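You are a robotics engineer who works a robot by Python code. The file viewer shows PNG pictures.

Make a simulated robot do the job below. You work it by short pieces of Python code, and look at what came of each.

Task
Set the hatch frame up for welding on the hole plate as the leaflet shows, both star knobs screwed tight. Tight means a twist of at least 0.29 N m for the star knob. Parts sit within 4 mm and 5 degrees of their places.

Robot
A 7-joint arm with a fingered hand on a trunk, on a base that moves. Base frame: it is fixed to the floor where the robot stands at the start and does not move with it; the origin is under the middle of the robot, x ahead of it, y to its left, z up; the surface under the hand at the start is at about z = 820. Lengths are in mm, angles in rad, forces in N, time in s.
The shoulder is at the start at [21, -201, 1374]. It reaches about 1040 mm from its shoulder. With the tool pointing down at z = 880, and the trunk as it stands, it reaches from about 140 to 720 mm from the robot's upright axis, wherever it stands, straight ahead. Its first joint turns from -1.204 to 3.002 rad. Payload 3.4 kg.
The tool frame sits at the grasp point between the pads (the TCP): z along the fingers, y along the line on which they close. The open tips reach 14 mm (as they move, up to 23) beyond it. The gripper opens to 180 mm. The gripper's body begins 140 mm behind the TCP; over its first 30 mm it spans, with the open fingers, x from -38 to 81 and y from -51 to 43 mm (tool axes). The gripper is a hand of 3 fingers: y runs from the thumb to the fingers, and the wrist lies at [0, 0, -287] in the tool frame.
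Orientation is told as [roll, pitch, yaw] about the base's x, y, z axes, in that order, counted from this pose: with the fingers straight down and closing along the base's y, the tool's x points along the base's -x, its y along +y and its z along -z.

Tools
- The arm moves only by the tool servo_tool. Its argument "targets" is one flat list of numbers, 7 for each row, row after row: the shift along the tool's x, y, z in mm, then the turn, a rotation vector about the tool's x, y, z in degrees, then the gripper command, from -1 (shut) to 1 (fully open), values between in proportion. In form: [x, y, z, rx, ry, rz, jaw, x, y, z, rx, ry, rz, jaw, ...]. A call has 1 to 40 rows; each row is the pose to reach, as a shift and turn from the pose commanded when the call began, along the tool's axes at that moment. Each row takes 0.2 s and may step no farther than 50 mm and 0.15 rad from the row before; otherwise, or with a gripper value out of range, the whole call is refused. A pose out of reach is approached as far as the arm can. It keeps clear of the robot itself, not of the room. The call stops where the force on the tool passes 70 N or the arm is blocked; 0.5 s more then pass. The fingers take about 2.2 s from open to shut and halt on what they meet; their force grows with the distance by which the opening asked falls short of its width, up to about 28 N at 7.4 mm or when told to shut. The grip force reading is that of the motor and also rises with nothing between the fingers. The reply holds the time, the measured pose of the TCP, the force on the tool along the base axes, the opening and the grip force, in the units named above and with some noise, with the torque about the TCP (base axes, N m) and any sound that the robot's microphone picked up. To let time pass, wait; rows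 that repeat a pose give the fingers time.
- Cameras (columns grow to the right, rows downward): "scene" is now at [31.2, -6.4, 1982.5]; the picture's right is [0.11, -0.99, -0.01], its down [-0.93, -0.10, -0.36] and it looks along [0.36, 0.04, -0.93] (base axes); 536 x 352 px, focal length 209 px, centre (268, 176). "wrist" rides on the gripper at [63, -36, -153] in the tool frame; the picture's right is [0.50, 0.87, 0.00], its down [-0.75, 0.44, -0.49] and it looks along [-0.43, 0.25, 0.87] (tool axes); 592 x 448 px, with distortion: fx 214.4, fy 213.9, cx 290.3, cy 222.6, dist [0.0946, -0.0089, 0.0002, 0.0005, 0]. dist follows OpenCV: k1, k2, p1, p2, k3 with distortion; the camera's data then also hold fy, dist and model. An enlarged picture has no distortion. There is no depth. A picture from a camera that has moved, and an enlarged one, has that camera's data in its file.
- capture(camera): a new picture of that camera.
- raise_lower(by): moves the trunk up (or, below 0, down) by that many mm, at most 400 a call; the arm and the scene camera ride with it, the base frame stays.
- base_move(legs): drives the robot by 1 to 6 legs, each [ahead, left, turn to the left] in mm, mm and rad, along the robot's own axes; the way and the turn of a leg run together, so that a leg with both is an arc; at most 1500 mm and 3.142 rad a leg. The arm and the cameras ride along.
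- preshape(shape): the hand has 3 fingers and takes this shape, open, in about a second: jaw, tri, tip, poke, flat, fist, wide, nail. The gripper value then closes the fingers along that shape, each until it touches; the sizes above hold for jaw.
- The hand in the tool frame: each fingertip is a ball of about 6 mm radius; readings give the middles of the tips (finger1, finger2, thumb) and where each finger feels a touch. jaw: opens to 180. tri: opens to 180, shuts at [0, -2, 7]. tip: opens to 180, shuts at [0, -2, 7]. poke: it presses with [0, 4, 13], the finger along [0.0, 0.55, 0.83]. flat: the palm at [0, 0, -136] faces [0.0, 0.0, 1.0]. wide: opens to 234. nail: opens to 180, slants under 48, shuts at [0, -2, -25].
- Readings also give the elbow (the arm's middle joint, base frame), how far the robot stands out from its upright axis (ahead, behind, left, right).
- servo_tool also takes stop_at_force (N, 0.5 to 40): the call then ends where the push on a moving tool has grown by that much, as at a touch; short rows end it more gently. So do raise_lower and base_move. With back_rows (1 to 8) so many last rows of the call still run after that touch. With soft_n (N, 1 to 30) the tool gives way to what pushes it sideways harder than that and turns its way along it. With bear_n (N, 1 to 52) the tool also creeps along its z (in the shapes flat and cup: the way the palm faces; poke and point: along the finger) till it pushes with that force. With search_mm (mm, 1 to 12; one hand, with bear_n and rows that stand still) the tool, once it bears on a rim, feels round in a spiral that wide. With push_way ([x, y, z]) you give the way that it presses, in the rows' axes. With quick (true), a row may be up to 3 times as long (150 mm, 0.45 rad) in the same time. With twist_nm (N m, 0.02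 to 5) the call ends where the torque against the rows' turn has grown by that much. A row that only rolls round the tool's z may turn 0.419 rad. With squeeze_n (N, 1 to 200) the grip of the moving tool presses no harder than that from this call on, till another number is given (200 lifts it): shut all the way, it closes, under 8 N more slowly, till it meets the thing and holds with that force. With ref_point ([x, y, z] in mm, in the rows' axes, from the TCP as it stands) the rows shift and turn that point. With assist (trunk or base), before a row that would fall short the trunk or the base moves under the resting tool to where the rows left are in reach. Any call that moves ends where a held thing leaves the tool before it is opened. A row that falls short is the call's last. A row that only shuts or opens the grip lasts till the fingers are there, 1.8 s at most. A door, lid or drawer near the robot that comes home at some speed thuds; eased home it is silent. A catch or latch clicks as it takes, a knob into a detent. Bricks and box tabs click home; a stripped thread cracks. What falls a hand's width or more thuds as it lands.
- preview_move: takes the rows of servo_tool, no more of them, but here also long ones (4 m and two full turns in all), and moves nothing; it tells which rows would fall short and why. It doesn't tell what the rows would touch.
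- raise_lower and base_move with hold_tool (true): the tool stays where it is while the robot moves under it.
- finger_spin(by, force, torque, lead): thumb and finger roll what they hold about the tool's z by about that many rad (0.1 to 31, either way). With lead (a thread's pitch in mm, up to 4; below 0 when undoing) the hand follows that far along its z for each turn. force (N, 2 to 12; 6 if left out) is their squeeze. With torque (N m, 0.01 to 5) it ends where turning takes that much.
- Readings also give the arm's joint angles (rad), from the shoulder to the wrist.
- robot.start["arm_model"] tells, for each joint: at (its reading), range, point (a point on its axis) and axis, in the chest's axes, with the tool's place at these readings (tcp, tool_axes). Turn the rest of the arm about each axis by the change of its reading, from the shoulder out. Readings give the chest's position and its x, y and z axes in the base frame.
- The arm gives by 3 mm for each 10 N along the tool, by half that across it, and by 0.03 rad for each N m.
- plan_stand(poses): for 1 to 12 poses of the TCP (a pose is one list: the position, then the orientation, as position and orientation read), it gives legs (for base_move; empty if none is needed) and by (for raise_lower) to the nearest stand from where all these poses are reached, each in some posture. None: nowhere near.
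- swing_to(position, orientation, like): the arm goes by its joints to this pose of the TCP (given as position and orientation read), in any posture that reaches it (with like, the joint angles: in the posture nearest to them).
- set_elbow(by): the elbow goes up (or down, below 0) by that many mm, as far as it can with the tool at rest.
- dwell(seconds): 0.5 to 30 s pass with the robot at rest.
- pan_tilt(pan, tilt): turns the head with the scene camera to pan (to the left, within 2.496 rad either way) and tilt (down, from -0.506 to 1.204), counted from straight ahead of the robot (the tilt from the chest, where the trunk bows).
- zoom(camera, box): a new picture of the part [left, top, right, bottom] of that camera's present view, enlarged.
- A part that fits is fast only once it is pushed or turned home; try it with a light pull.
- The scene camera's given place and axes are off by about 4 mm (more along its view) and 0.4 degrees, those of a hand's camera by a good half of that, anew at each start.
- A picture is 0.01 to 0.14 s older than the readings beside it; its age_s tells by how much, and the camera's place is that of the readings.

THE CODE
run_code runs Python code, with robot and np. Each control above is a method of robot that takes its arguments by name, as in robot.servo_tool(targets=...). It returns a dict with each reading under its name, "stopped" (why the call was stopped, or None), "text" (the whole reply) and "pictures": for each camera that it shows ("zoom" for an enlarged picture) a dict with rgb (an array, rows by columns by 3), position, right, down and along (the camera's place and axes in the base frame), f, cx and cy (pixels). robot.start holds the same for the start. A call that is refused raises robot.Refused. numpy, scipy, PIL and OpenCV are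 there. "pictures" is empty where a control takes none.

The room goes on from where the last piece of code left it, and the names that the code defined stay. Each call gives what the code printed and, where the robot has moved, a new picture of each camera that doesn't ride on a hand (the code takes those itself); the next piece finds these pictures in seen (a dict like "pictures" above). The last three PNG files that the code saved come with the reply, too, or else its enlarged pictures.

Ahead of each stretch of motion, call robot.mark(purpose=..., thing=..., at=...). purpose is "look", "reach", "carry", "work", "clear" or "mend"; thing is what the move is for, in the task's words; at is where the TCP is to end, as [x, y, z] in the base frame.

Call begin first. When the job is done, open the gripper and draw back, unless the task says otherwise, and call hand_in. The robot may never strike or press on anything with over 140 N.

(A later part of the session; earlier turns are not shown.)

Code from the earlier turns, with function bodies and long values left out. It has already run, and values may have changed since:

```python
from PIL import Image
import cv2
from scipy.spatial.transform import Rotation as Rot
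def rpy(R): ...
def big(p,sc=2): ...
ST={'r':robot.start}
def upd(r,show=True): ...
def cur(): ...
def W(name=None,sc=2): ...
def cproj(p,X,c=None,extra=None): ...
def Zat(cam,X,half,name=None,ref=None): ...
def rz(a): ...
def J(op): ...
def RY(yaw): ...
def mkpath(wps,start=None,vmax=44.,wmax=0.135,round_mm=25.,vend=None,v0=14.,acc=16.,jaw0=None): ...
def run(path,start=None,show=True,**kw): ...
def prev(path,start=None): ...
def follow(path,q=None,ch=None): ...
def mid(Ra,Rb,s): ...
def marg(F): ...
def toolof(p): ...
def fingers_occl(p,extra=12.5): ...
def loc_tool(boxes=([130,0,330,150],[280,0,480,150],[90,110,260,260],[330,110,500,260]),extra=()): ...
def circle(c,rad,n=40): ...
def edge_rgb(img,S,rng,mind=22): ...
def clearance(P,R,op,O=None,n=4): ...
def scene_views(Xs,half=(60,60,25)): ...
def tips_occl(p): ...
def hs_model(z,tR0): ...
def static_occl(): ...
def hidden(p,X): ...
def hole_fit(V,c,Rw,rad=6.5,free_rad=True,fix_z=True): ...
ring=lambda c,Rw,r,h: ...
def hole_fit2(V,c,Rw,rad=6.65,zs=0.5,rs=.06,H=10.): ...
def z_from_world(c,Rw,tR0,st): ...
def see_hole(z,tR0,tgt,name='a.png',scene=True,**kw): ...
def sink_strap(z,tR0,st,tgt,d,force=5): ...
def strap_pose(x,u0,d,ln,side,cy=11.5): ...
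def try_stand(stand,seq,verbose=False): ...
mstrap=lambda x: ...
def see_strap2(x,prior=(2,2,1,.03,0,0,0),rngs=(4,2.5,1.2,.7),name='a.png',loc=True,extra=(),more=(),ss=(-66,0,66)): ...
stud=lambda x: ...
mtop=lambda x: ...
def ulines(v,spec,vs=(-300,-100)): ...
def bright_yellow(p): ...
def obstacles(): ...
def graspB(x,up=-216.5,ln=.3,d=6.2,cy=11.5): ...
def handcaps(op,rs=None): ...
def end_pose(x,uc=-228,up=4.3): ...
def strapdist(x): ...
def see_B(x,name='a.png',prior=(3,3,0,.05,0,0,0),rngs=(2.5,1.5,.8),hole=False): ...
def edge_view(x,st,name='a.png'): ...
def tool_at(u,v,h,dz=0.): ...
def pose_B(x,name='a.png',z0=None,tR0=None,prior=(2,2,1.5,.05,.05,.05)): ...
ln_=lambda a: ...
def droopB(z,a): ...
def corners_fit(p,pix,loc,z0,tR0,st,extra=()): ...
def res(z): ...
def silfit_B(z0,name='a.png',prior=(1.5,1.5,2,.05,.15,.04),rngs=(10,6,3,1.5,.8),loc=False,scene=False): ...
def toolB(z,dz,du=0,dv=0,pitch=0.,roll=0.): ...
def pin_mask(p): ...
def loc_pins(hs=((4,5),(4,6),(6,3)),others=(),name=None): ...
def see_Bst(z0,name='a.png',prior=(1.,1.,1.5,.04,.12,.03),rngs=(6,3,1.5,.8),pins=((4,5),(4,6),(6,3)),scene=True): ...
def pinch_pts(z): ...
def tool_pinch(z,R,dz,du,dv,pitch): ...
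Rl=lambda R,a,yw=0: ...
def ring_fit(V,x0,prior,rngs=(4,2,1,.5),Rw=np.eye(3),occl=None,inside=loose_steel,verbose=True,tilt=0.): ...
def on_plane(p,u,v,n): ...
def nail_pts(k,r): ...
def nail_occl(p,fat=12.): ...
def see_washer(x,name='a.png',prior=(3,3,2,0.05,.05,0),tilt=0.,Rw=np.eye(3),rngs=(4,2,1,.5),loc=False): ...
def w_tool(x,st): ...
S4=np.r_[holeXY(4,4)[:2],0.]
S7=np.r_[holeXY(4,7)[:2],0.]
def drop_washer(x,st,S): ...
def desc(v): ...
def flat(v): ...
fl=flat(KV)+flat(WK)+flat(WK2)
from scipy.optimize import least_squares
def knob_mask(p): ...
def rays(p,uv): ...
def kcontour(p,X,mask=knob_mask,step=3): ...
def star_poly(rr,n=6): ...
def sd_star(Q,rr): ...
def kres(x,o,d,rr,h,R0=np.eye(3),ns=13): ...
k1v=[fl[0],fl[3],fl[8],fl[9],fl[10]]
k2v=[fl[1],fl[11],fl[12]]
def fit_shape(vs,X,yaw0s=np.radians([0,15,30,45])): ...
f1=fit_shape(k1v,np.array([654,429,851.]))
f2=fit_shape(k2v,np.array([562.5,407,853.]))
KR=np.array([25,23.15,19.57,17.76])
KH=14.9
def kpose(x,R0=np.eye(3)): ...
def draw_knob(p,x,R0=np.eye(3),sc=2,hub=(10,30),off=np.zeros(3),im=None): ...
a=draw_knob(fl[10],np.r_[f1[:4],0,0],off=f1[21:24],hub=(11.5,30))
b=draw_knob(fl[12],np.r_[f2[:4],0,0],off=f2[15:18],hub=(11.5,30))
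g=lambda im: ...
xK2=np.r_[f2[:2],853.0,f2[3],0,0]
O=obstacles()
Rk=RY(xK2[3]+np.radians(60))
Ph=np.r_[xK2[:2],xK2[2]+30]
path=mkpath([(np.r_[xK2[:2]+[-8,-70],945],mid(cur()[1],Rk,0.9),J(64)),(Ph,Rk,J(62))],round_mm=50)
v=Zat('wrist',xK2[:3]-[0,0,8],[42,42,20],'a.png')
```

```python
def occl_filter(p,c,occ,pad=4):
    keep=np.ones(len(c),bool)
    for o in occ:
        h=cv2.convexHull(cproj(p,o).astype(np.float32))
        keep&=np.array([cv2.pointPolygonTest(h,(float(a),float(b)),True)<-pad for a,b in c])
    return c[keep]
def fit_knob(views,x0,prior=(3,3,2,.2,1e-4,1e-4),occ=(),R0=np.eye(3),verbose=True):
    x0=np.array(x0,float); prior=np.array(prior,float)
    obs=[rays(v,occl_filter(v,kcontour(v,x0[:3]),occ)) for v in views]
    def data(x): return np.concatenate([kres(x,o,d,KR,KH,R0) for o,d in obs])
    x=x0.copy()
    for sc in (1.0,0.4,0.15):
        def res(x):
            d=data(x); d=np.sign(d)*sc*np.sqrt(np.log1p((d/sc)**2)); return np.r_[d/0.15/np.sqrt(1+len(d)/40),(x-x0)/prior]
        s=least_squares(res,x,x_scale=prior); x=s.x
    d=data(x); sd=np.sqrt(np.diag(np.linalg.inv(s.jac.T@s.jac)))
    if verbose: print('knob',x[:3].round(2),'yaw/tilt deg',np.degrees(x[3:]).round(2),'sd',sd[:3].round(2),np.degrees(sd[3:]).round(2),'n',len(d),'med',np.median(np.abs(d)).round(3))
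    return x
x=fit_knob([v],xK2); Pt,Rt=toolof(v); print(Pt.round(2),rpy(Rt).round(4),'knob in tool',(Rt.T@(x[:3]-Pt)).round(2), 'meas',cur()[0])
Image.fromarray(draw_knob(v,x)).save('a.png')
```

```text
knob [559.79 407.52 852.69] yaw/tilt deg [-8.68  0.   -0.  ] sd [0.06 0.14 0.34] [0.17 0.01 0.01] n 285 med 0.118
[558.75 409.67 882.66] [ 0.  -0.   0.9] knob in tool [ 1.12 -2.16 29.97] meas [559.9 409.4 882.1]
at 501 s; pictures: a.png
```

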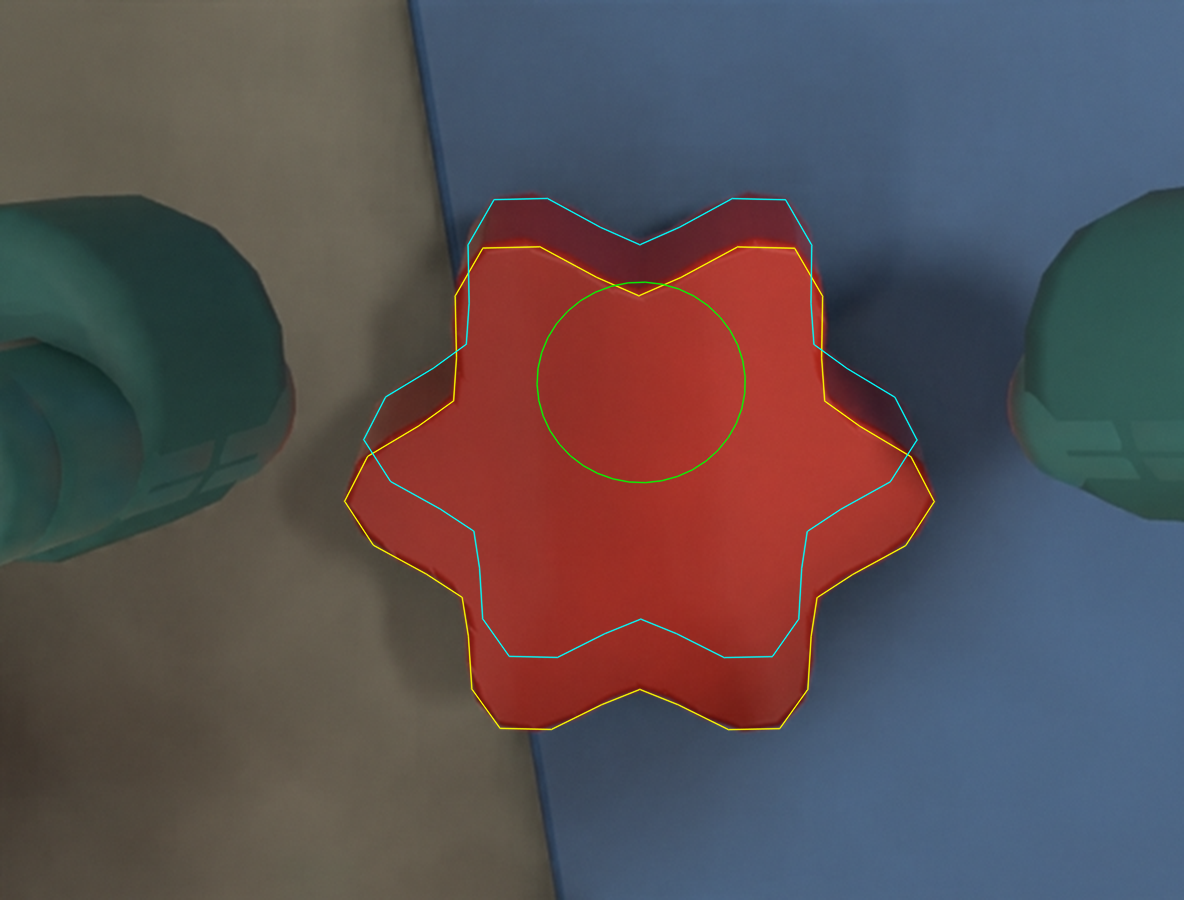

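```python
# finer outline of the star (8 facets a lobe)
def refit_shape():
    vs=[(v,x)]+[(q,np.r_[f1[:4],0,0]) for q in k1v]+[(q,np.r_[f2[:4],0,0]) for q in k2v]
    obs=[rays(q,kcontour(q,xx[:3])) for q,xx in vs]
    def res(y):
        out=[kres(np.r_[y[6+4*i:10+4*i],0,0],o,d,y[:5],y[5]) for i,(o,d) in enumerate(obs)]
        pr=np.concatenate([(y[6+4*i:9+4*i]-xx[:3])/1.0 for i,(q,xx) in enumerate(vs)])
        return np.r_[np.concatenate(out)/0.4,pr,(y[0]-25)/0.05]
    s=least_squares(res,np.r_[25,24,21.4,18.8,17.8,15,np.concatenate([xx[:4] for q,xx in vs])],loss='soft_l1'); print(s.x[:6].round(2),np.median(np.abs(s.fun))*0.4); return s.x[:5],s.x[5]
KR,KH=refit_shape()
x=fit_knob([v],x); d=Rt.T@(x[:3]-Pt); print(d.round(2))
P0,R0c=cur()
tgt=P0+R0c@np.array([d[0]*0.95,d[1]*0.95,d[2]+1.0])
path=mkpath([(P0+R0c@np.array([d[0]*0.95,d[1]*0.95,14]),None,J(58)),(tgt,None,J(50))],vmax=12,v0=8,vend=4,round_mm=6)
run(path)
v2=Zat('wrist',x[:3]-[0,0,8],[42,42,20],'a.png'); x2=fit_knob([v2],x,occ=tips_occl(v2)); Pt2,Rt2=toolof(v2); print('knob in tool',(Rt2.T@(x2[:3]-Pt2)).round(2))
```

```text
[24.91 23.76 21.36 18.9  17.94 14.72] 0.05298400868325093
knob [559.79 407.53 852.57] yaw/tilt deg [-8.66  0.   -0.  ] sd [0.06 0.13 0.31] [0.16 0.01 0.01] n 285 med 0.094
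[ 1.11 -2.15 30.09]
t 501.6 stop None pos [561.5, 407.6, 853.4] ori [0.002, 0.0, 0.893] F [0.3, 0.9, 0.3] M [0.03, 0.01, -0.03] open 50.9 gf 0.0
    fingertips: [[26.8, 15.1, 6.8], [-26.2, 14.5, 6.4], [-0.1, -32.4, 6.5]] | joint angles: [1.005, 0.316, -1.527, 1.408, 1.052, -1.36, -1.028] | joints allow a turn about the tool's z of: [4.887, -2.094] | stops so far: 1
knob [561.35 405.96 852.52] yaw/tilt deg [-8.5  0.  -0. ] sd [0.05 0.13 0.27] [0.17 0.01 0.01] n 245 med 0.077
knob in tool [0.45 0.39 0.85]
at 502 s; pictures: scene, a.png
```

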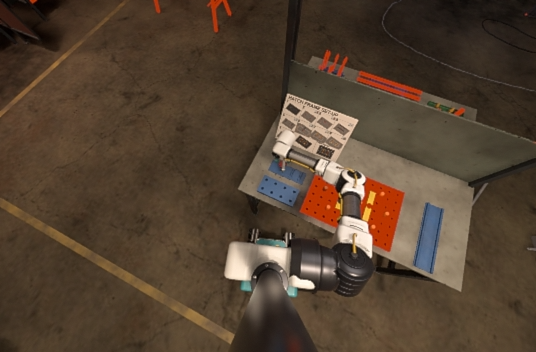

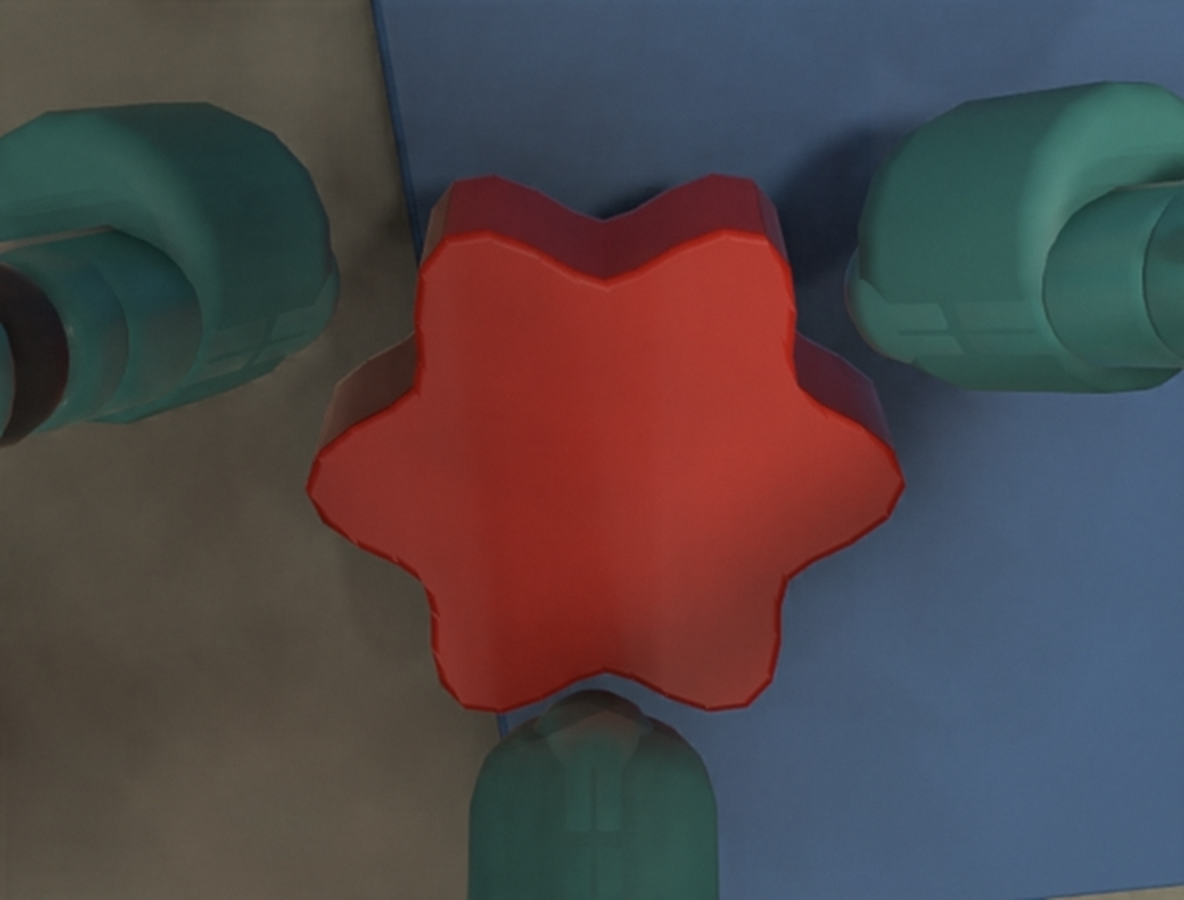

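```python
P0,R0c=cur(); Pg=P0+R0c@np.array([0.3,0.9,2.2])
run([(Pg,R0c,J(42)),(Pg,R0c,-1),(Pg,R0c,-1)],squeeze_n=14)
v3=Zat('wrist',x2[:3]-[0,0,8],[42,42,20],'a.png'); x3=fit_knob([v3],x2,prior=(3,3,2,.2,.05,.05),occ=tips_occl(v3)); Pt3,Rt3=toolof(v3); print('knob in tool',(Rt3.T@(x3[:3]-Pt3)).round(2),'axis in tool',(Rt3.T@kpose(x3)[:,2]).round(4))
Image.fromarray(draw_knob(v3,x3)).save('a.png')
```

```text
t 502.9 stop None pos [560.3, 408.2, 851.2] ori [0.002, -0.002, 0.893] F [-0.4, -0.3, 0.0] M [-0.01, 0.03, 0.0] open 42.4 gf 13.6
    mean force: [0.49, 0.11, 0.08] | fingertips: [[21.8, 13.9, 7.4], [-21.3, 13.1, 6.7], [0.3, -26.5, 5.5]] | touch: [[19.2, 11.7, 7.0], [-18.8, 10.9, 6.5], [-0.4, -22.4, 6.1]] | joint angles: [1.002, 0.314, -1.529, 1.407, 1.049, -1.356, -1.026] | joints allow a turn about the tool's z of: [4.887, -2.094] | stops so far: 1
knob [560.6  405.89 852.9 ] yaw/tilt deg [-8.32  0.48 -0.55] sd [0.19 0.18 0.25] [0.56 0.86 1.41] n 148 med 0.04
knob in tool [-0.01 -0.08 -1.89] axis in tool [ 0.01  0.   -1.  ]
at 503 s; pictures: scene, a.png
```

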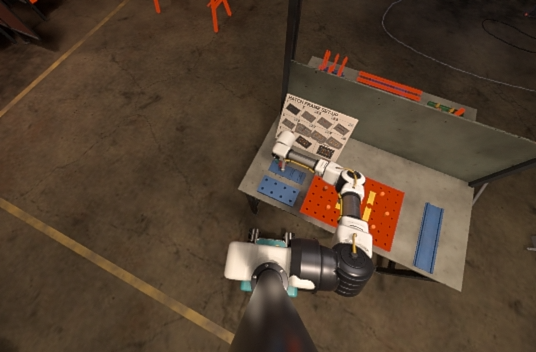

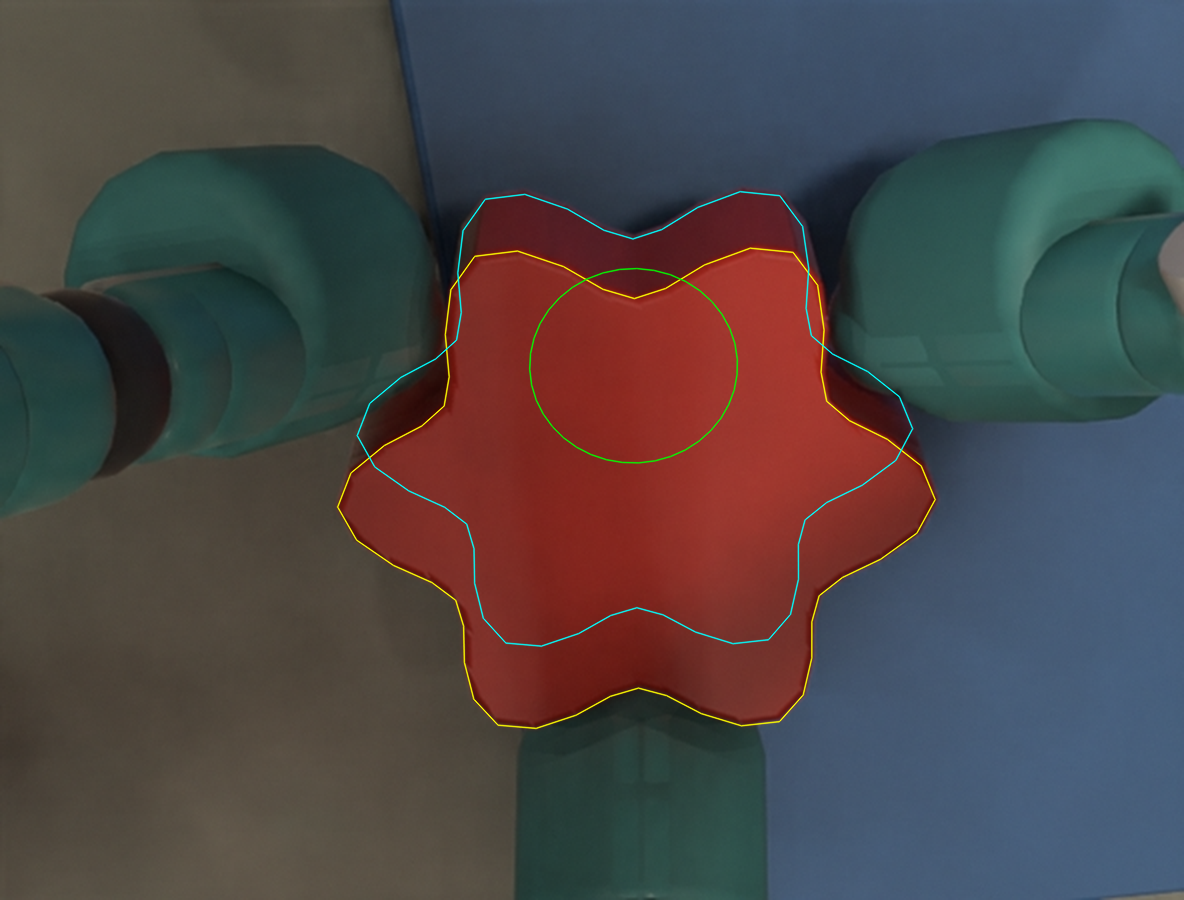

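```python
P0,R0c=cur(); Rs7=RY(np.radians(107)); print(S7,S4)
Hh=np.r_[S7[:2],951.]
path=mkpath([(np.r_[P0[:2],905],R0c,-1),(np.r_[P0[:2]+[-12,-110],972],mid(R0c,Rs7,0.3),-1),(np.r_[S7[:2]+[3,35],972],Rs7,-1),(Hh,Rs7,-1)],round_mm=40,v0=8,vend=6)
F=follow(path); print(F[-1].round(2),marg(F).round(2)); prev(path)
O2={k:f for k,f in O.items() if k!='k2'}
KP=np.concatenate([circle([0,0,28.1],13,12),circle([0,0,13],25,12)])
print([min(((k,round(float(f(KP@R.T+P).min()),1)) for k,f in O2.items()),key=lambda kv:kv[1]) for P,R,j in path])
robot.mark(purpose='carry',thing='star knob',at=[float(S7[0]),float(S7[1]),938.])
run(path)
w=W('w.png')
```

```text
[ 496.86 -131.15    0.  ] [501.39  18.78   0.  ]
[   0.96    1.6    -1.54    2.04    1.3    -1.05   -2.62    0.    218.3  -285.85 1422.96] [1.8  0.74 0.98 0.35 1.57 0.56 0.38]
17 rows: every row is in reach
fingertips at the last pose, as now bent (base frame): [[493.0, -157.0, 943.0], [480.0, -115.0, 943.0], [524.0, -124.0, 944.0]]
[('tray', 16.6), ('tray', 45.5), ('tray', 73.3), ('tray', 95.8), ('tray', 115.7), ('plate', 96.8), ('plate', 82.3), ('pin42', 57.7), ('pin42', 42.0), ('pin42', 43.1), ('stud4', 32.7), ('stud4', 29.9), ('pin45', 41.9), ('pin46', 40.9), ('stud7', 24.0), ('stud7', 14.1), ('stud7', 11.3)]
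t 506.8 stop None pos [499.9, -131.7, 950.2] ori [0.002, 0.002, 1.863] F [-0.4, 0.8, -1.1] M [0.0, 0.01, -0.01] open 42.3 gf 14.0
    fingertips: [[21.8, 13.9, 7.4], [-21.3, 13.1, 6.7], [0.3, -26.5, 5.5]] | touch: [[18.5, 10.7, 7.1], [-19.4, 10.9, 6.9], [0.2, -23.3, 5.8]] | joint angles: [0.935, 1.592, -1.51, 2.066, 1.274, -1.072, -2.583] | joints allow a turn about the tool's z of: [5.585, -0.349] | stops so far: 1
at 507 s; pictures: scene, w.png
```

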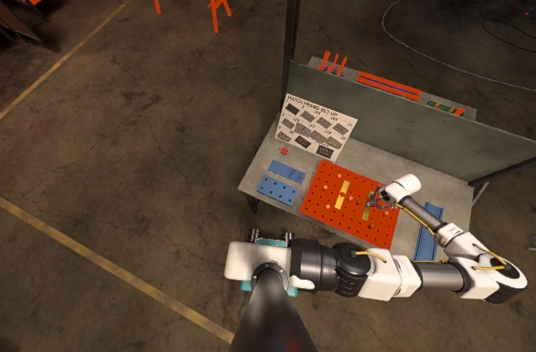

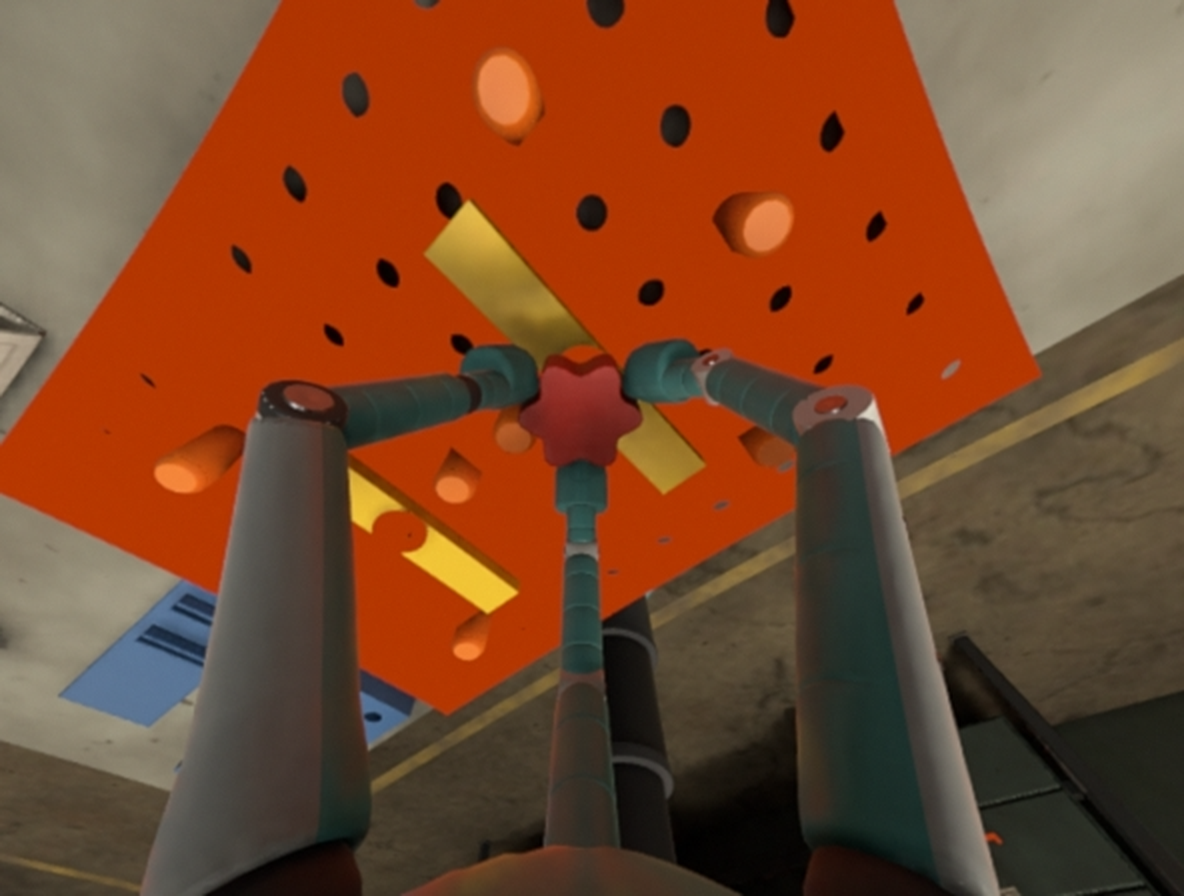

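```python
def knob_now(x0=None,prior=(2,2,2,.2,.02,.02),scene=True,name='a.png',inhand=None):
    P,R=cur()
    if x0 is None: x0=np.r_[P+R@np.array(inhand),rpy(R)[2],0,0]
    vw=Zat('wrist',x0[:3]-[0,0,8],[42,42,20]); (Pt,Rt),ws=loc_tool(extra=[vw]); V=[vw]
    occ=fingers_occl(vw)
    if scene: V+=scene_views([x0[:3]-[0,0,12]],half=(45,45,25))
    x=fit_knob(V,x0,prior,occ=occ)
    print('tool',Pt.round(2),np.round(np.degrees(rpy(Rt)),2).tolist(),'knob in tool',(Rt.T@(x[:3]-Pt)).round(2).tolist(),'axis in tool',np.round(Rt.T@kpose(x)[:,2],4).tolist(),'phase',round(float((np.degrees(x[3]-rpy(Rt)[2])+30)%60-30),1))
    if name: Image.fromarray(np.hstack([cv2.resize(draw_knob(q,x,hub=(12,30)),(int(600*q['rgb'].shape[1]/q['rgb'].shape[0]),600)) for q in V])).save(name)
    return x,Pt,Rt,V
xk,Pt,Rt,V=knob_now(inhand=[0,-0.1,-1.9])
print('bottom',(xk[:3]-30*kpose(xk)[:,2]).round(2),'by tool',(Pt+Rt@[0,-0.1,28.1]).round(2))
```

```text
located by 14 holes: shift [0.5  1.06 0.27] turn [0.4 0.1 0.5] mrad; rms 0.08
knob [ 500.06 -131.69  951.93] yaw/tilt deg [107.54  -0.44  -0.26] sd [0.15 0.15 0.18] [0.39 0.75 0.86] n 120 med 1.199
tool [ 499.2  -131.95  950.79] [-0.01, 0.22, 106.85] knob in tool [0.01, -0.9, -1.15] axis in tool [-0.0049, 0.0019, -1.0] phase 0.7
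bottom [ 500.2  -131.93  921.94] by tool [ 499.33 -132.02  922.69]
at 507 s; pictures: a.png
```

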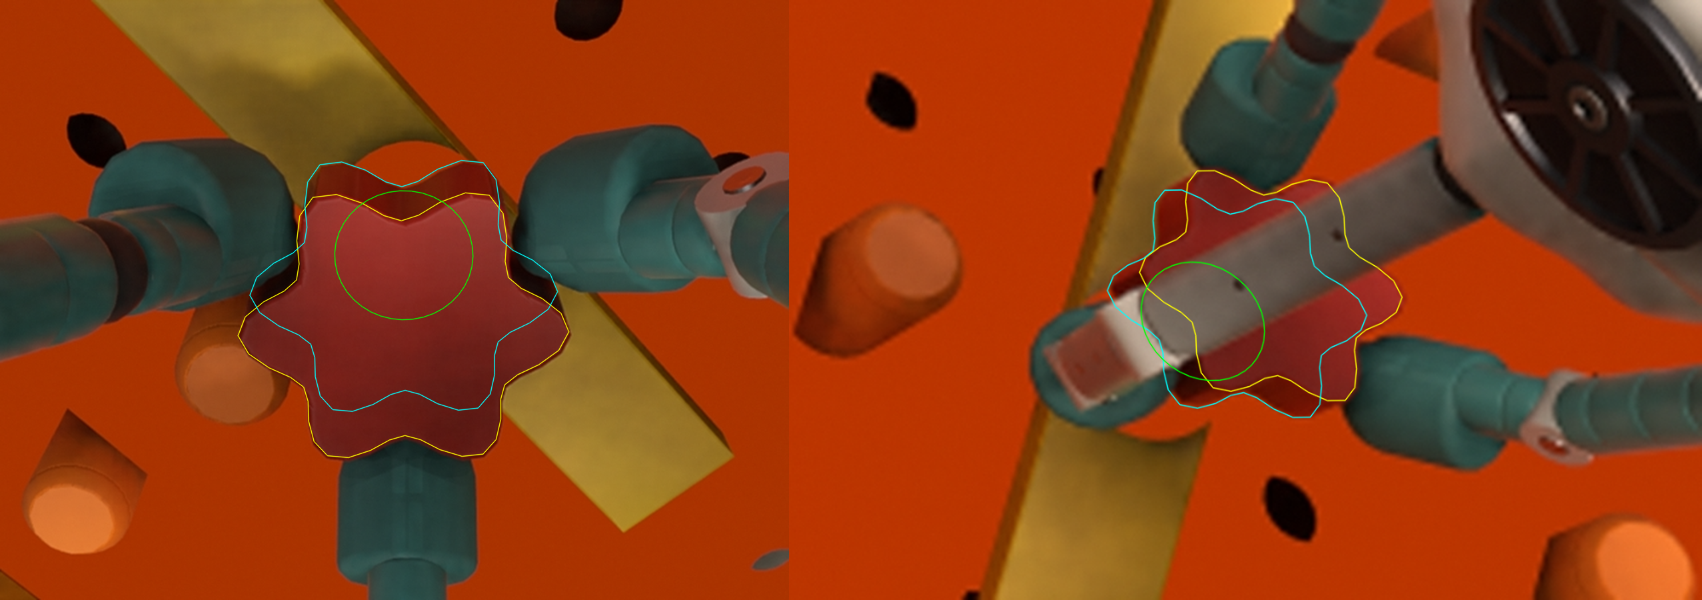

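```python
def fit_knob(views,x0,prior=(2,2,2,.2,.02,.02),occ=(),rngs=(2.5,1.2,.7),verbose=True,mean=None):
    x=np.array(x0,float); prior=np.array(prior,float); mean=x.copy() if mean is None else np.array(mean,float)
    S2=star_poly(KR); N=len(S2); B=(S2+np.roll(S2,-1,0))/2; E=np.roll(S2,-1,0)-S2
    B=np.concatenate([B-E*0.25,B+E*0.25]); E=np.concatenate([E,E]); E/=np.linalg.norm(E,axis=1,keepdims=True); Nn=np.c_[E[:,1],-E[:,0]]
    L=np.concatenate([np.c_[B,np.zeros(len(B))],np.c_[B,np.full(len(B),-KH)]]); LE=np.tile(np.c_[E,np.zeros(len(E))],(2,1)); LN=np.tile(np.c_[Nn,np.zeros(len(E))],(2,1))
    for rg in rngs:
        obs=[]
        for p in views:
            Rk=kpose(x); X=L@Rk.T+x[:3]; uv=cproj(p,X); t=cproj(p,X+0.3*LE@Rk.T)-uv; t/=np.linalg.norm(t,axis=1,keepdims=True); n=np.c_[t[:,1],-t[:,0]]
            n*=np.sign(((cproj(p,X+0.3*LN@Rk.T)-uv)*n).sum(1))[:,None]; ppm=p['f']/((x[:3]-p['position'])@p['along'])
            o,d=rays(p,uv+n*ppm*1.0); ok=kres(x,o,d,KR,KH)>0.6
            H_,W_=p['rgb'].shape[:2]; ok&=(uv[:,0]>8)&(uv[:,1]>8)&(uv[:,0]<W_-8)&(uv[:,1]<H_-8)
            for oc in occ:
                if ((oc-p['position'])@p['along']).min()<3: continue
                h=cv2.convexHull(cproj(p,oc).astype(np.float32)); ok&=np.array([cv2.pointPolygonTest(h,(float(a),float(b)),True)<-2 for a,b in uv])
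            if not ok.any(): continue
            S=np.c_[np.zeros((ok.sum(),4)),n[ok],uv[ok]]; off,g=edge_rgb(p['rgb'].astype(float),S,max(2.5,round(rg*ppm)),10); T=S[:,6:8]+S[:,4:6]*off[:,None]
            if g.any(): obs.append((p,L[ok][g],n[ok][g],T[g],ppm))
        def data(xx): return np.concatenate([((cproj(p,Lq@kpose(xx).T+xx[:3])-T)*n).sum(1)/ppm for p,Lq,n,T,ppm in obs])
        sc=max(rg/4,0.15); wts=np.concatenate([np.full(len(o[1]),1/np.sqrt(1+len(o[1])/20)) for o in obs])
        def res(xx):
            d=data(xx); d=np.sign(d)*sc*np.sqrt(np.log1p((d/sc)**2)); return np.r_[d*wts/0.15,(xx-mean)/prior]
        s=least_squares(res,x,x_scale=prior); x=s.x
    d=data(x); sd=np.sqrt(np.diag(np.linalg.inv(s.jac.T@s.jac)))
    if verbose: print('knob',x[:3].round(2),'yaw/tilt deg',np.degrees(x[3:]).round(2),'sd',sd[:3].round(2),np.degrees(sd[3:]).round(2),'n',[len(o[1]) for o in obs],'med',np.median(np.abs(d)).round(3))
    return x
x3b=fit_knob([v3],x3,occ=tips_occl(v3),prior=(2,2,2,.2,.005,.005),mean=np.r_[x3[:4],0,0]); print('at pick',(Rt3.T@(x3b[:3]-Pt3)).round(2))
x0=np.r_[Pt+Rt@[0,-0.1,-1.9],rpy(Rt)[2],0,0]
for VV in (V[:1],V[1:],V):
    xx=fit_knob(VV,x0,occ=fingers_occl(V[0])); print('   in tool',(Rt.T@(xx[:3]-Pt)).round(2),'bottom',(xx[:3]-30*kpose(xx)[:,2]).round(2))
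Image.fromarray(np.hstack([cv2.resize(draw_knob(q,xx,hub=(12,30)),(int(600*q['rgb'].shape[1]/q['rgb'].shape[0]),600)) for q in V])).save('a.png')
```

```text
knob [560.52 405.47 853.65] yaw/tilt deg [-8.12 -0.04 -0.  ] sd [0.08 0.18 0.36] [0.26 0.28 0.28] n [53] med 0.033
at pick [ 0.37 -0.28 -2.64]
knob [ 500.13 -132.03  953.29] yaw/tilt deg [107.08   0.08   0.01] sd [0.18 0.17 0.38] [0.45 0.95 0.98] n [45] med 0.026
   in tool [ 0.36 -0.87 -2.5 ] bottom [ 500.13 -131.99  923.29]
knob [ 499.83 -131.53  953.64] yaw/tilt deg [106.63  -0.14   0.25] sd [0.64 0.54 1.53] [0.33 0.81 0.98] n [34] med 0.053
   in tool [-0.21 -0.73 -2.86] bottom [ 499.7  -131.6   923.64]
knob [ 500.04 -131.9   952.93] yaw/tilt deg [106.93   0.33  -0.19] sd [0.12 0.12 0.12] [0.18 0.62 0.68] n [46, 35] med 0.058
   in tool [ 0.2  -0.82 -2.14] bottom [ 500.14 -131.73  922.93]
at 507 s; pictures: a.png
```

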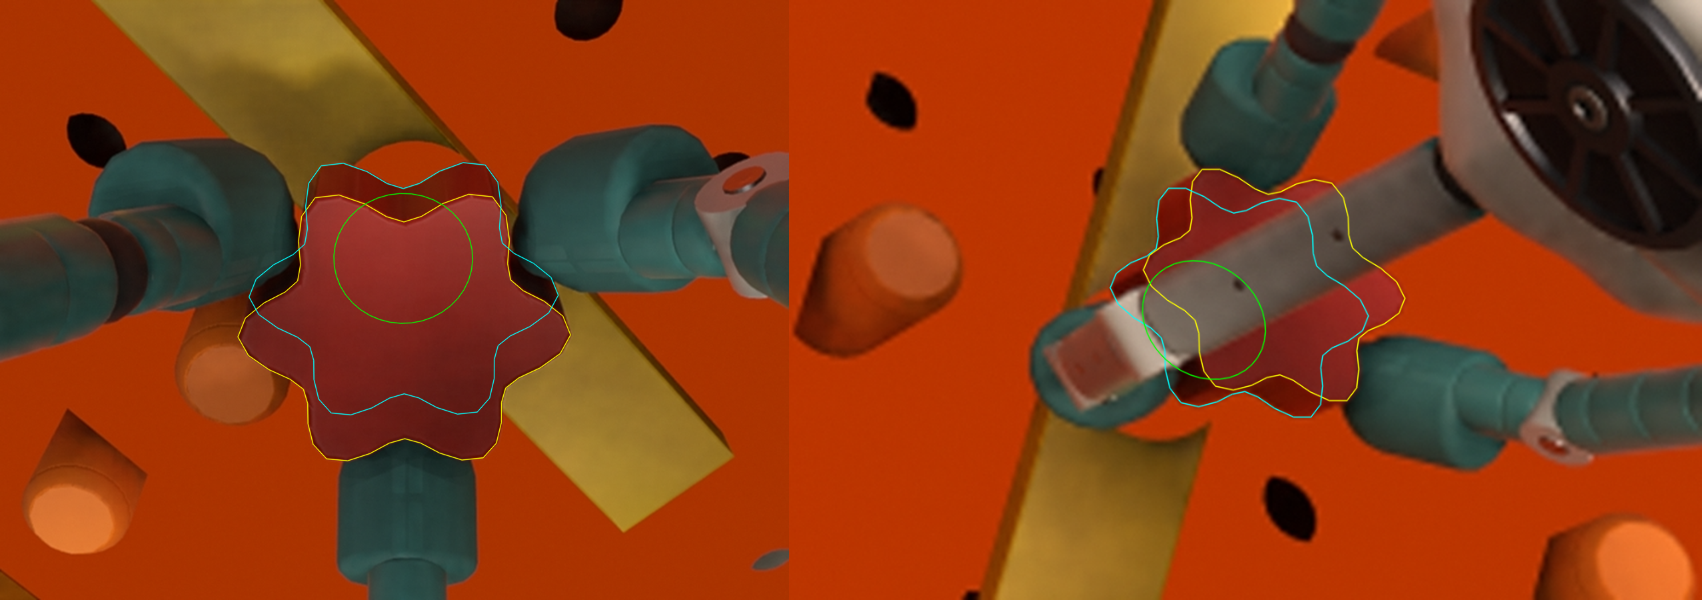

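```python
P0,R0c=cur(); dW=np.r_[(S7[:2]-[500.0,-131.8])*0.95,0]
run([(P0+dW*0.6+[0,0,-3],R0c,-1),(P0+dW+[0,0,-6],R0c,-1),(P0+dW+[0,0,-8],R0c,-1)])
xk,Pt,Rt,V=knob_now(inhand=[0.2,-0.7,-2.1])
print('bottom',(xk[:3]-30*kpose(xk)[:,2]).round(2),'stud',S7[:2])
```

```text
t 508.0 stop None pos [496.7, -132.5, 940.6] ori [0.002, 0.002, 1.863] F [0.2, 0.7, -0.5] M [-0.02, 0.01, 0.0] open 42.3 gf 14.0
    fingertips: [[21.8, 13.9, 7.4], [-21.3, 13.1, 6.7], [0.3, -26.5, 5.5]] | touch: [[20.0, 11.5, 6.5], [-19.1, 10.8, 6.7], [0.4, -23.9, 5.5]] | joint angles: [0.922, 1.585, -1.522, 2.063, 1.257, -1.051, -2.573] | joints allow a turn about the tool's z of: [5.585, -0.349] | stops so far: 1
located by 13 holes: shift [0.58 0.04 0.86] turn [ 1.6 -0.7  1.5] mrad; rms 0.07
knob [ 497.27 -132.14  944.02] yaw/tilt deg [106.72   0.5   -0.05] sd [0.12 0.12 0.12] [0.18 0.63 0.69] n [47, 35] med 0.052
tool [ 496.43 -132.1   941.89] [0.01, 0.31, 106.82] knob in tool [0.29, -0.79, -2.13] axis in tool [0.0134, 0.0035, -0.9999] phase -0.1
bottom [ 497.29 -131.88  914.02] stud [ 496.86 -131.15]
at 508 s; pictures: scene, a.png
```

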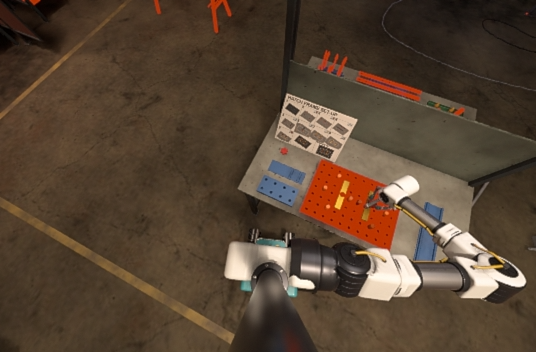

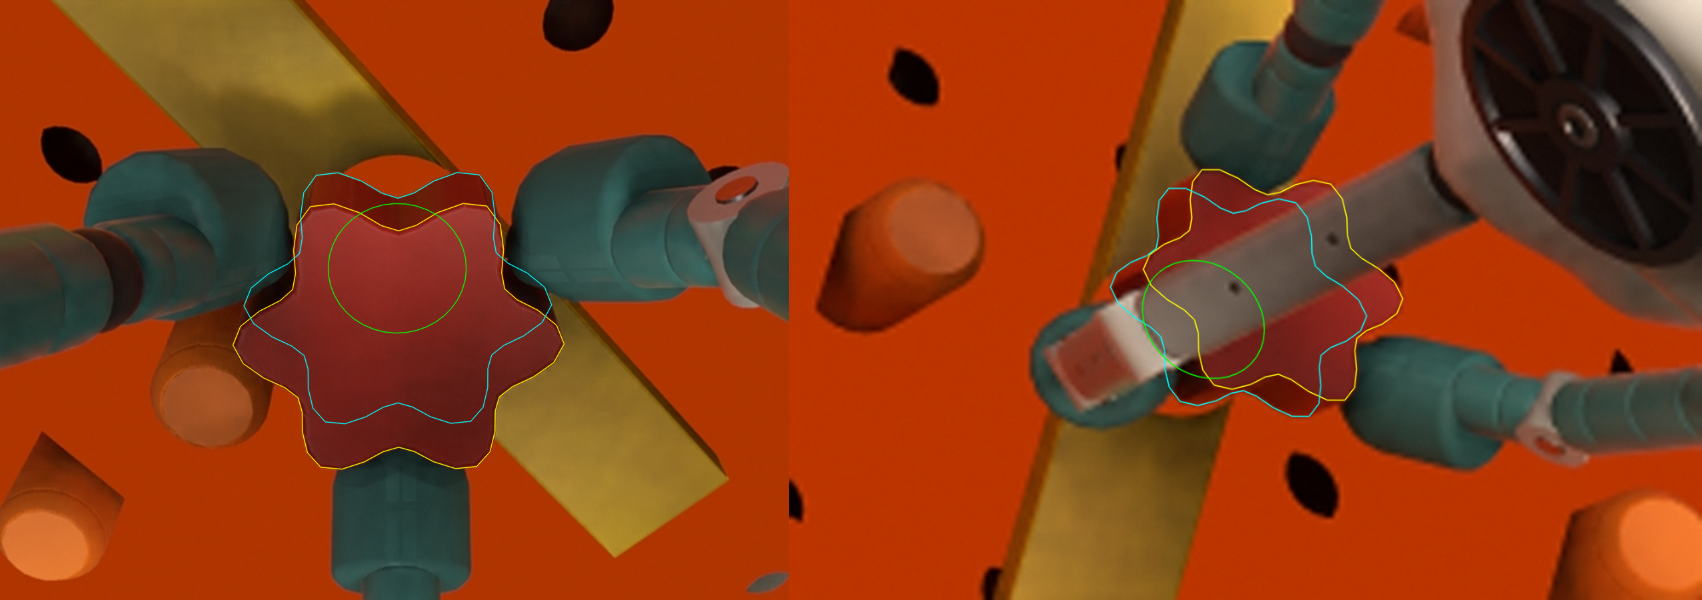

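```python
P0,R0c=cur(); dW=np.array([-0.4,0.85,0])
path=[(P0+dW+[0,0,-0.4],R0c,-1)]+[(P0+dW+[0,0,-0.4-0.9*k],R0c,-1) for k in range(1,10)]
run(path,stop_at_force=3)
xk,Pt,Rt,V=knob_now(inhand=[0.2,-0.7,-2.1])
print('bottom',(xk[:3]-30*kpose(xk)[:,2]).round(2),'stud',S7[:2])
```

```text
t 510.5 stop None pos [495.5, -131.7, 934.3] ori [0.002, 0.002, 1.863] F [-0.7, -0.5, 1.3] M [0.0, 0.0, 0.02] open 42.3 gf 13.7
    fingertips: [[22.1, 12.1, 5.9], [-22.1, 11.2, 5.5], [0.2, -26.6, 5.9]] | touch: [[19.5, 9.6, 5.8], [-19.4, 9.9, 5.9], [-0.6, -23.2, 5.5]] | joint angles: [0.909, 1.578, -1.527, 2.056, 1.244, -1.035, -2.564] | joints allow a turn about the tool's z of: [5.585, -0.349] | stops so far: 1
located by 7 holes: shift [ 0.83 -0.08 -0.48] turn [0.9 1.5 0.3] mrad; rms 0.07
knob [ 496.73 -131.11  937.45] yaw/tilt deg [107.03   0.4    0.31] sd [0.13 0.12 0.13] [0.19 0.66 0.7 ] n [45, 32] med 0.068
tool [ 495.27 -131.21  935.13] [-0.02, 0.32, 106.8] knob in tool [0.34, -1.42, -2.32] axis in tool [0.0138, -0.0033, -0.9999] phase 0.2
bottom [ 496.57 -130.9   907.45] stud [ 496.86 -131.15]
at 510 s; pictures: scene, a.png
```

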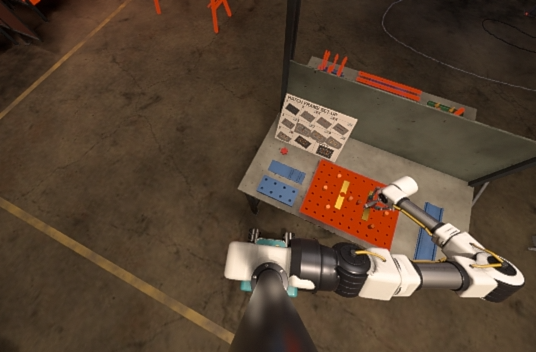

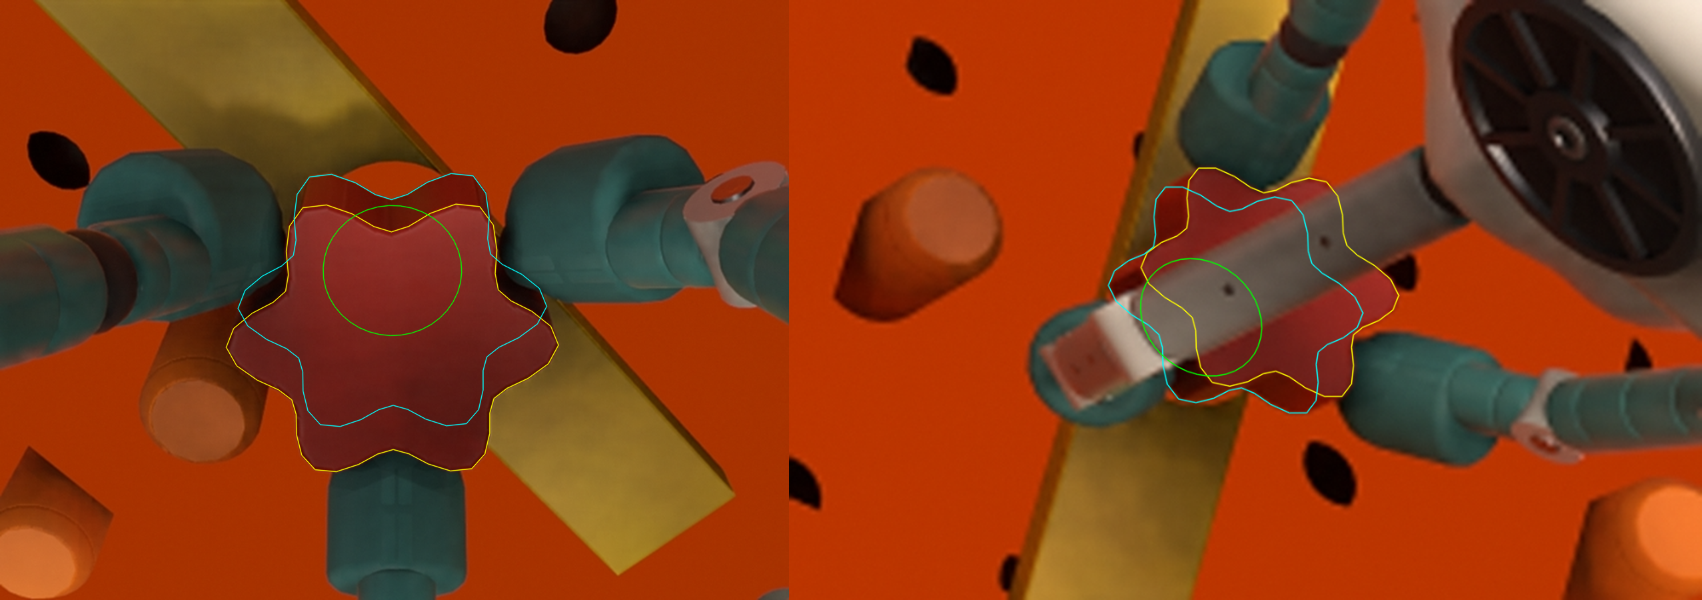

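```python
def angles(total,vmax=23.5,ramp=(6,12,18),end=(16,9)):
    rest=total-sum(ramp)-sum(end); n=int(np.ceil(rest/vmax)); return np.cumsum(list(ramp)+[rest/n]*n+list(end))
def rawrun(rows,show=True,**kw):
    r=robot.servo_tool(targets=[round(float(t),4) for row in rows for t in row],**kw); ST['jaw']=rows[-1][6]; return upd(r,show)
dT=Rt.T@np.r_[(S7[:2]-Pt[:2])*0.9,0]; print(dT)
A=angles(300,vmax=19,ramp=(3,7,12),end=(12,7)); rows=[[dT[0]*min(1,(i+1)/2),dT[1]*min(1,(i+1)/2),0,0,0,a,-1] for i,a in enumerate(A)]
print(len(rows),robot.preview_move(targets=[float(t) for r_ in rows for t in r_])['text'])
robot.mark(purpose='work',thing='star knob',at=[float(S7[0]),float(S7[1]),927.])
r=rawrun(rows,bear_n=3,twist_nm=0.15)
xk,Pt,Rt,V=knob_now(inhand=[0,0,-2.3])
print('bottom',(xk[:3]-30*kpose(xk)[:,2]).round(2),'stud',S7[:2])
```

```text
[ 0.37 -1.38  0.  ]
19 every row is in reach
fingertips at the last pose, as now bent (base frame): [[516.0, -147.0, 928.0], [473.0, -137.0, 928.0], [503.0, -104.0, 928.0]]
t 514.9 stop None pos [497.4, -131.2, 933.7] ori [0.002, -0.003, 2.913] F [-0.8, -2.6, 1.5] M [0.0, 0.01, 0.03] open 42.7 gf 13.9
    fingertips: [[22.1, 12.1, 5.9], [-22.1, 11.2, 5.5], [-0.2, -25.8, 5.9]] | touch: [[19.1, 11.1, 6.5], [-18.8, 11.6, 6.5], [-0.4, -23.6, 6.0]] | joint angles: [0.728, 1.573, -1.344, 2.046, 1.253, -1.037, 2.662] | joints allow a turn about the tool's z of: [0.349, -5.585] | stops so far: 1
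located by 9 holes: shift [ 1.55 -0.66  0.47] turn [ 1.3  0.5 -1.2] mrad; rms 0.08
knob [ 496.72 -131.08  935.85] yaw/tilt deg [167.56  -0.19  -0.16] sd [0.12 0.08 0.13] [0.26 0.53 0.82] n [46, 34] med 0.111
tool [ 496.47 -132.1   933.64] [0.01, -0.18, 166.97] knob in tool [0.0, -1.05, -2.21] axis in tool [-0.0066, -0.0025, -1.0] phase 0.6
bottom [ 496.8  -131.19  905.85] stud [ 496.86 -131.15]
at 515 s; pictures: scene, a.png
```

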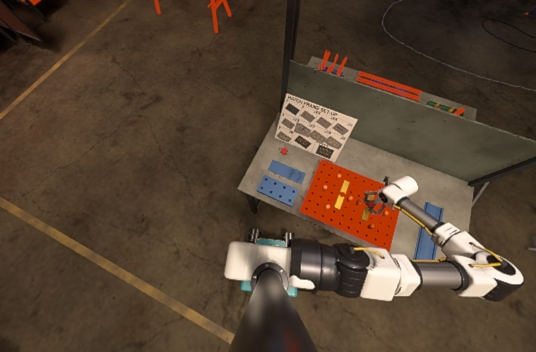

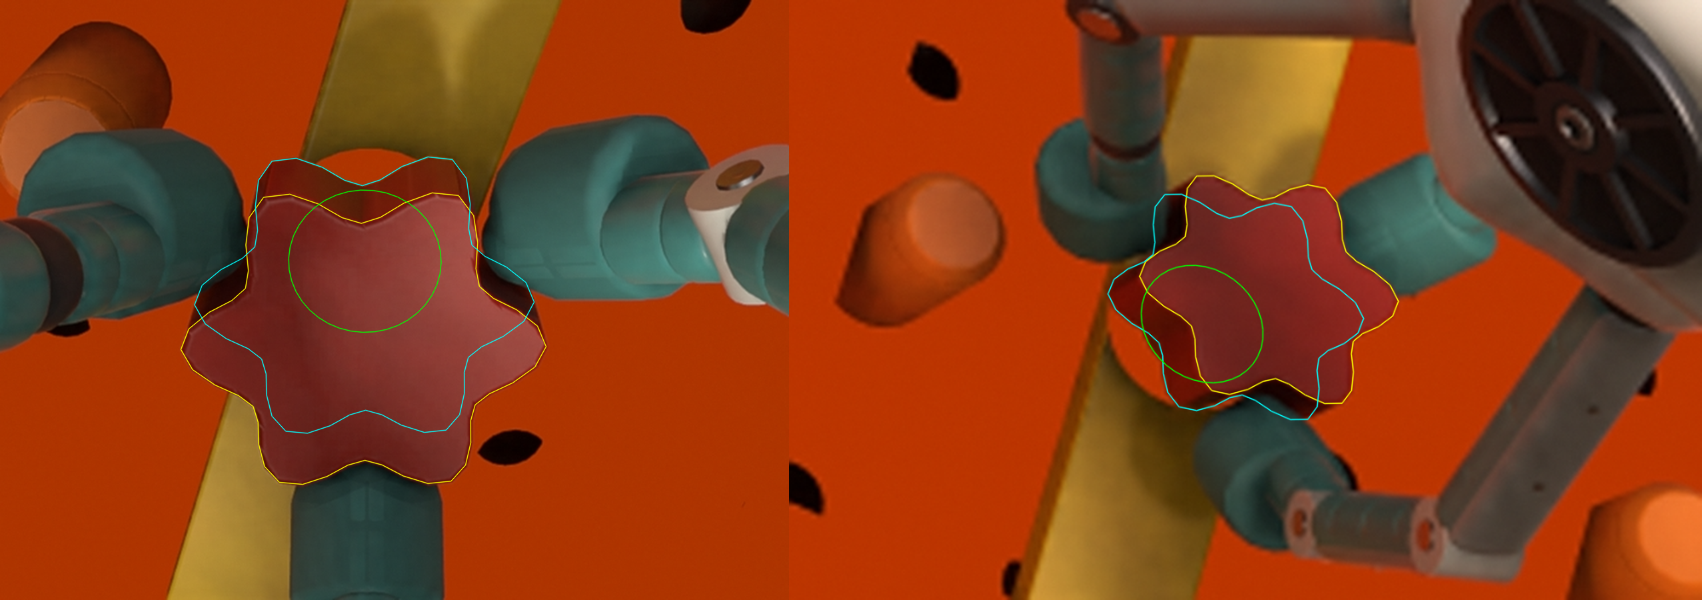

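```python
def rewind(deg=300,shift=(0,0,0),sq=14,show=True):
    A=angles(deg,vmax=23.8,ramp=(8,17),end=(17,8)); s=np.array(shift,float); n=len(A)
    rows=[[0,0,0,0,0,0,J(62)]]+[[*s,0,0,-a,J(62) if i<n-1 else J(56)] for i,a in enumerate(A)]+[[*s,0,0,-deg,J(46)],[*s,0,0,-deg,-1],[*s,0,0,-deg,-1]]
    return rawrun(rows,show,squeeze_n=sq)
dT=Rt.T@np.array([0.2,0.5,0.9]); print(dT)
r=rewind(300,dT)
xk,Pt,Rt,V=knob_now(inhand=[0,0,-2.3])
print('bottom',(xk[:3]-30*kpose(xk)[:,2]).round(2),'stud',S7[:2])
```

```text
[ 0.08 -0.53 -0.9 ]
t 520.5 stop None pos [496.3, -131.2, 931.2] ori [0.003, 0.0, 1.867] F [0.7, -0.4, -0.7] M [-0.03, 0.01, -0.06] open 44.9 gf 13.9
    mean force: [-0.23, -0.92, 0.24] | fingertips: [[23.4, 13.0, 6.4], [-22.2, 13.4, 6.4], [-0.2, -25.8, 5.9]] | touch: [[19.8, 10.9, 5.8], [-18.2, 10.8, 5.4], [-0.6, -22.4, 6.2]] | joint angles: [0.583, 1.569, -1.201, 2.047, 1.25, -1.037, -2.573] | joints allow a turn about the tool's z of: [5.585, -0.349] | stops so far: 1
located by 7 holes: shift [0.82 1.1  0.77] turn [ 0.7  1.1 -0.4] mrad; rms 0.08
knob [ 496.72 -131.09  935.97] yaw/tilt deg [107.19   0.19   0.25] sd [0.13 0.12 0.13] [0.19 0.65 0.7 ] n [48, 32] med 0.073
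tool [ 496.32 -130.6   932.68] [0.21, 0.08, 107.01] knob in tool [0.59, -0.22, -3.29] axis in tool [0.006, 0.0004, -1.0] phase 0.2
bottom [ 496.59 -130.99  905.98] stud [ 496.86 -131.15]
at 521 s; pictures: scene, a.png
```

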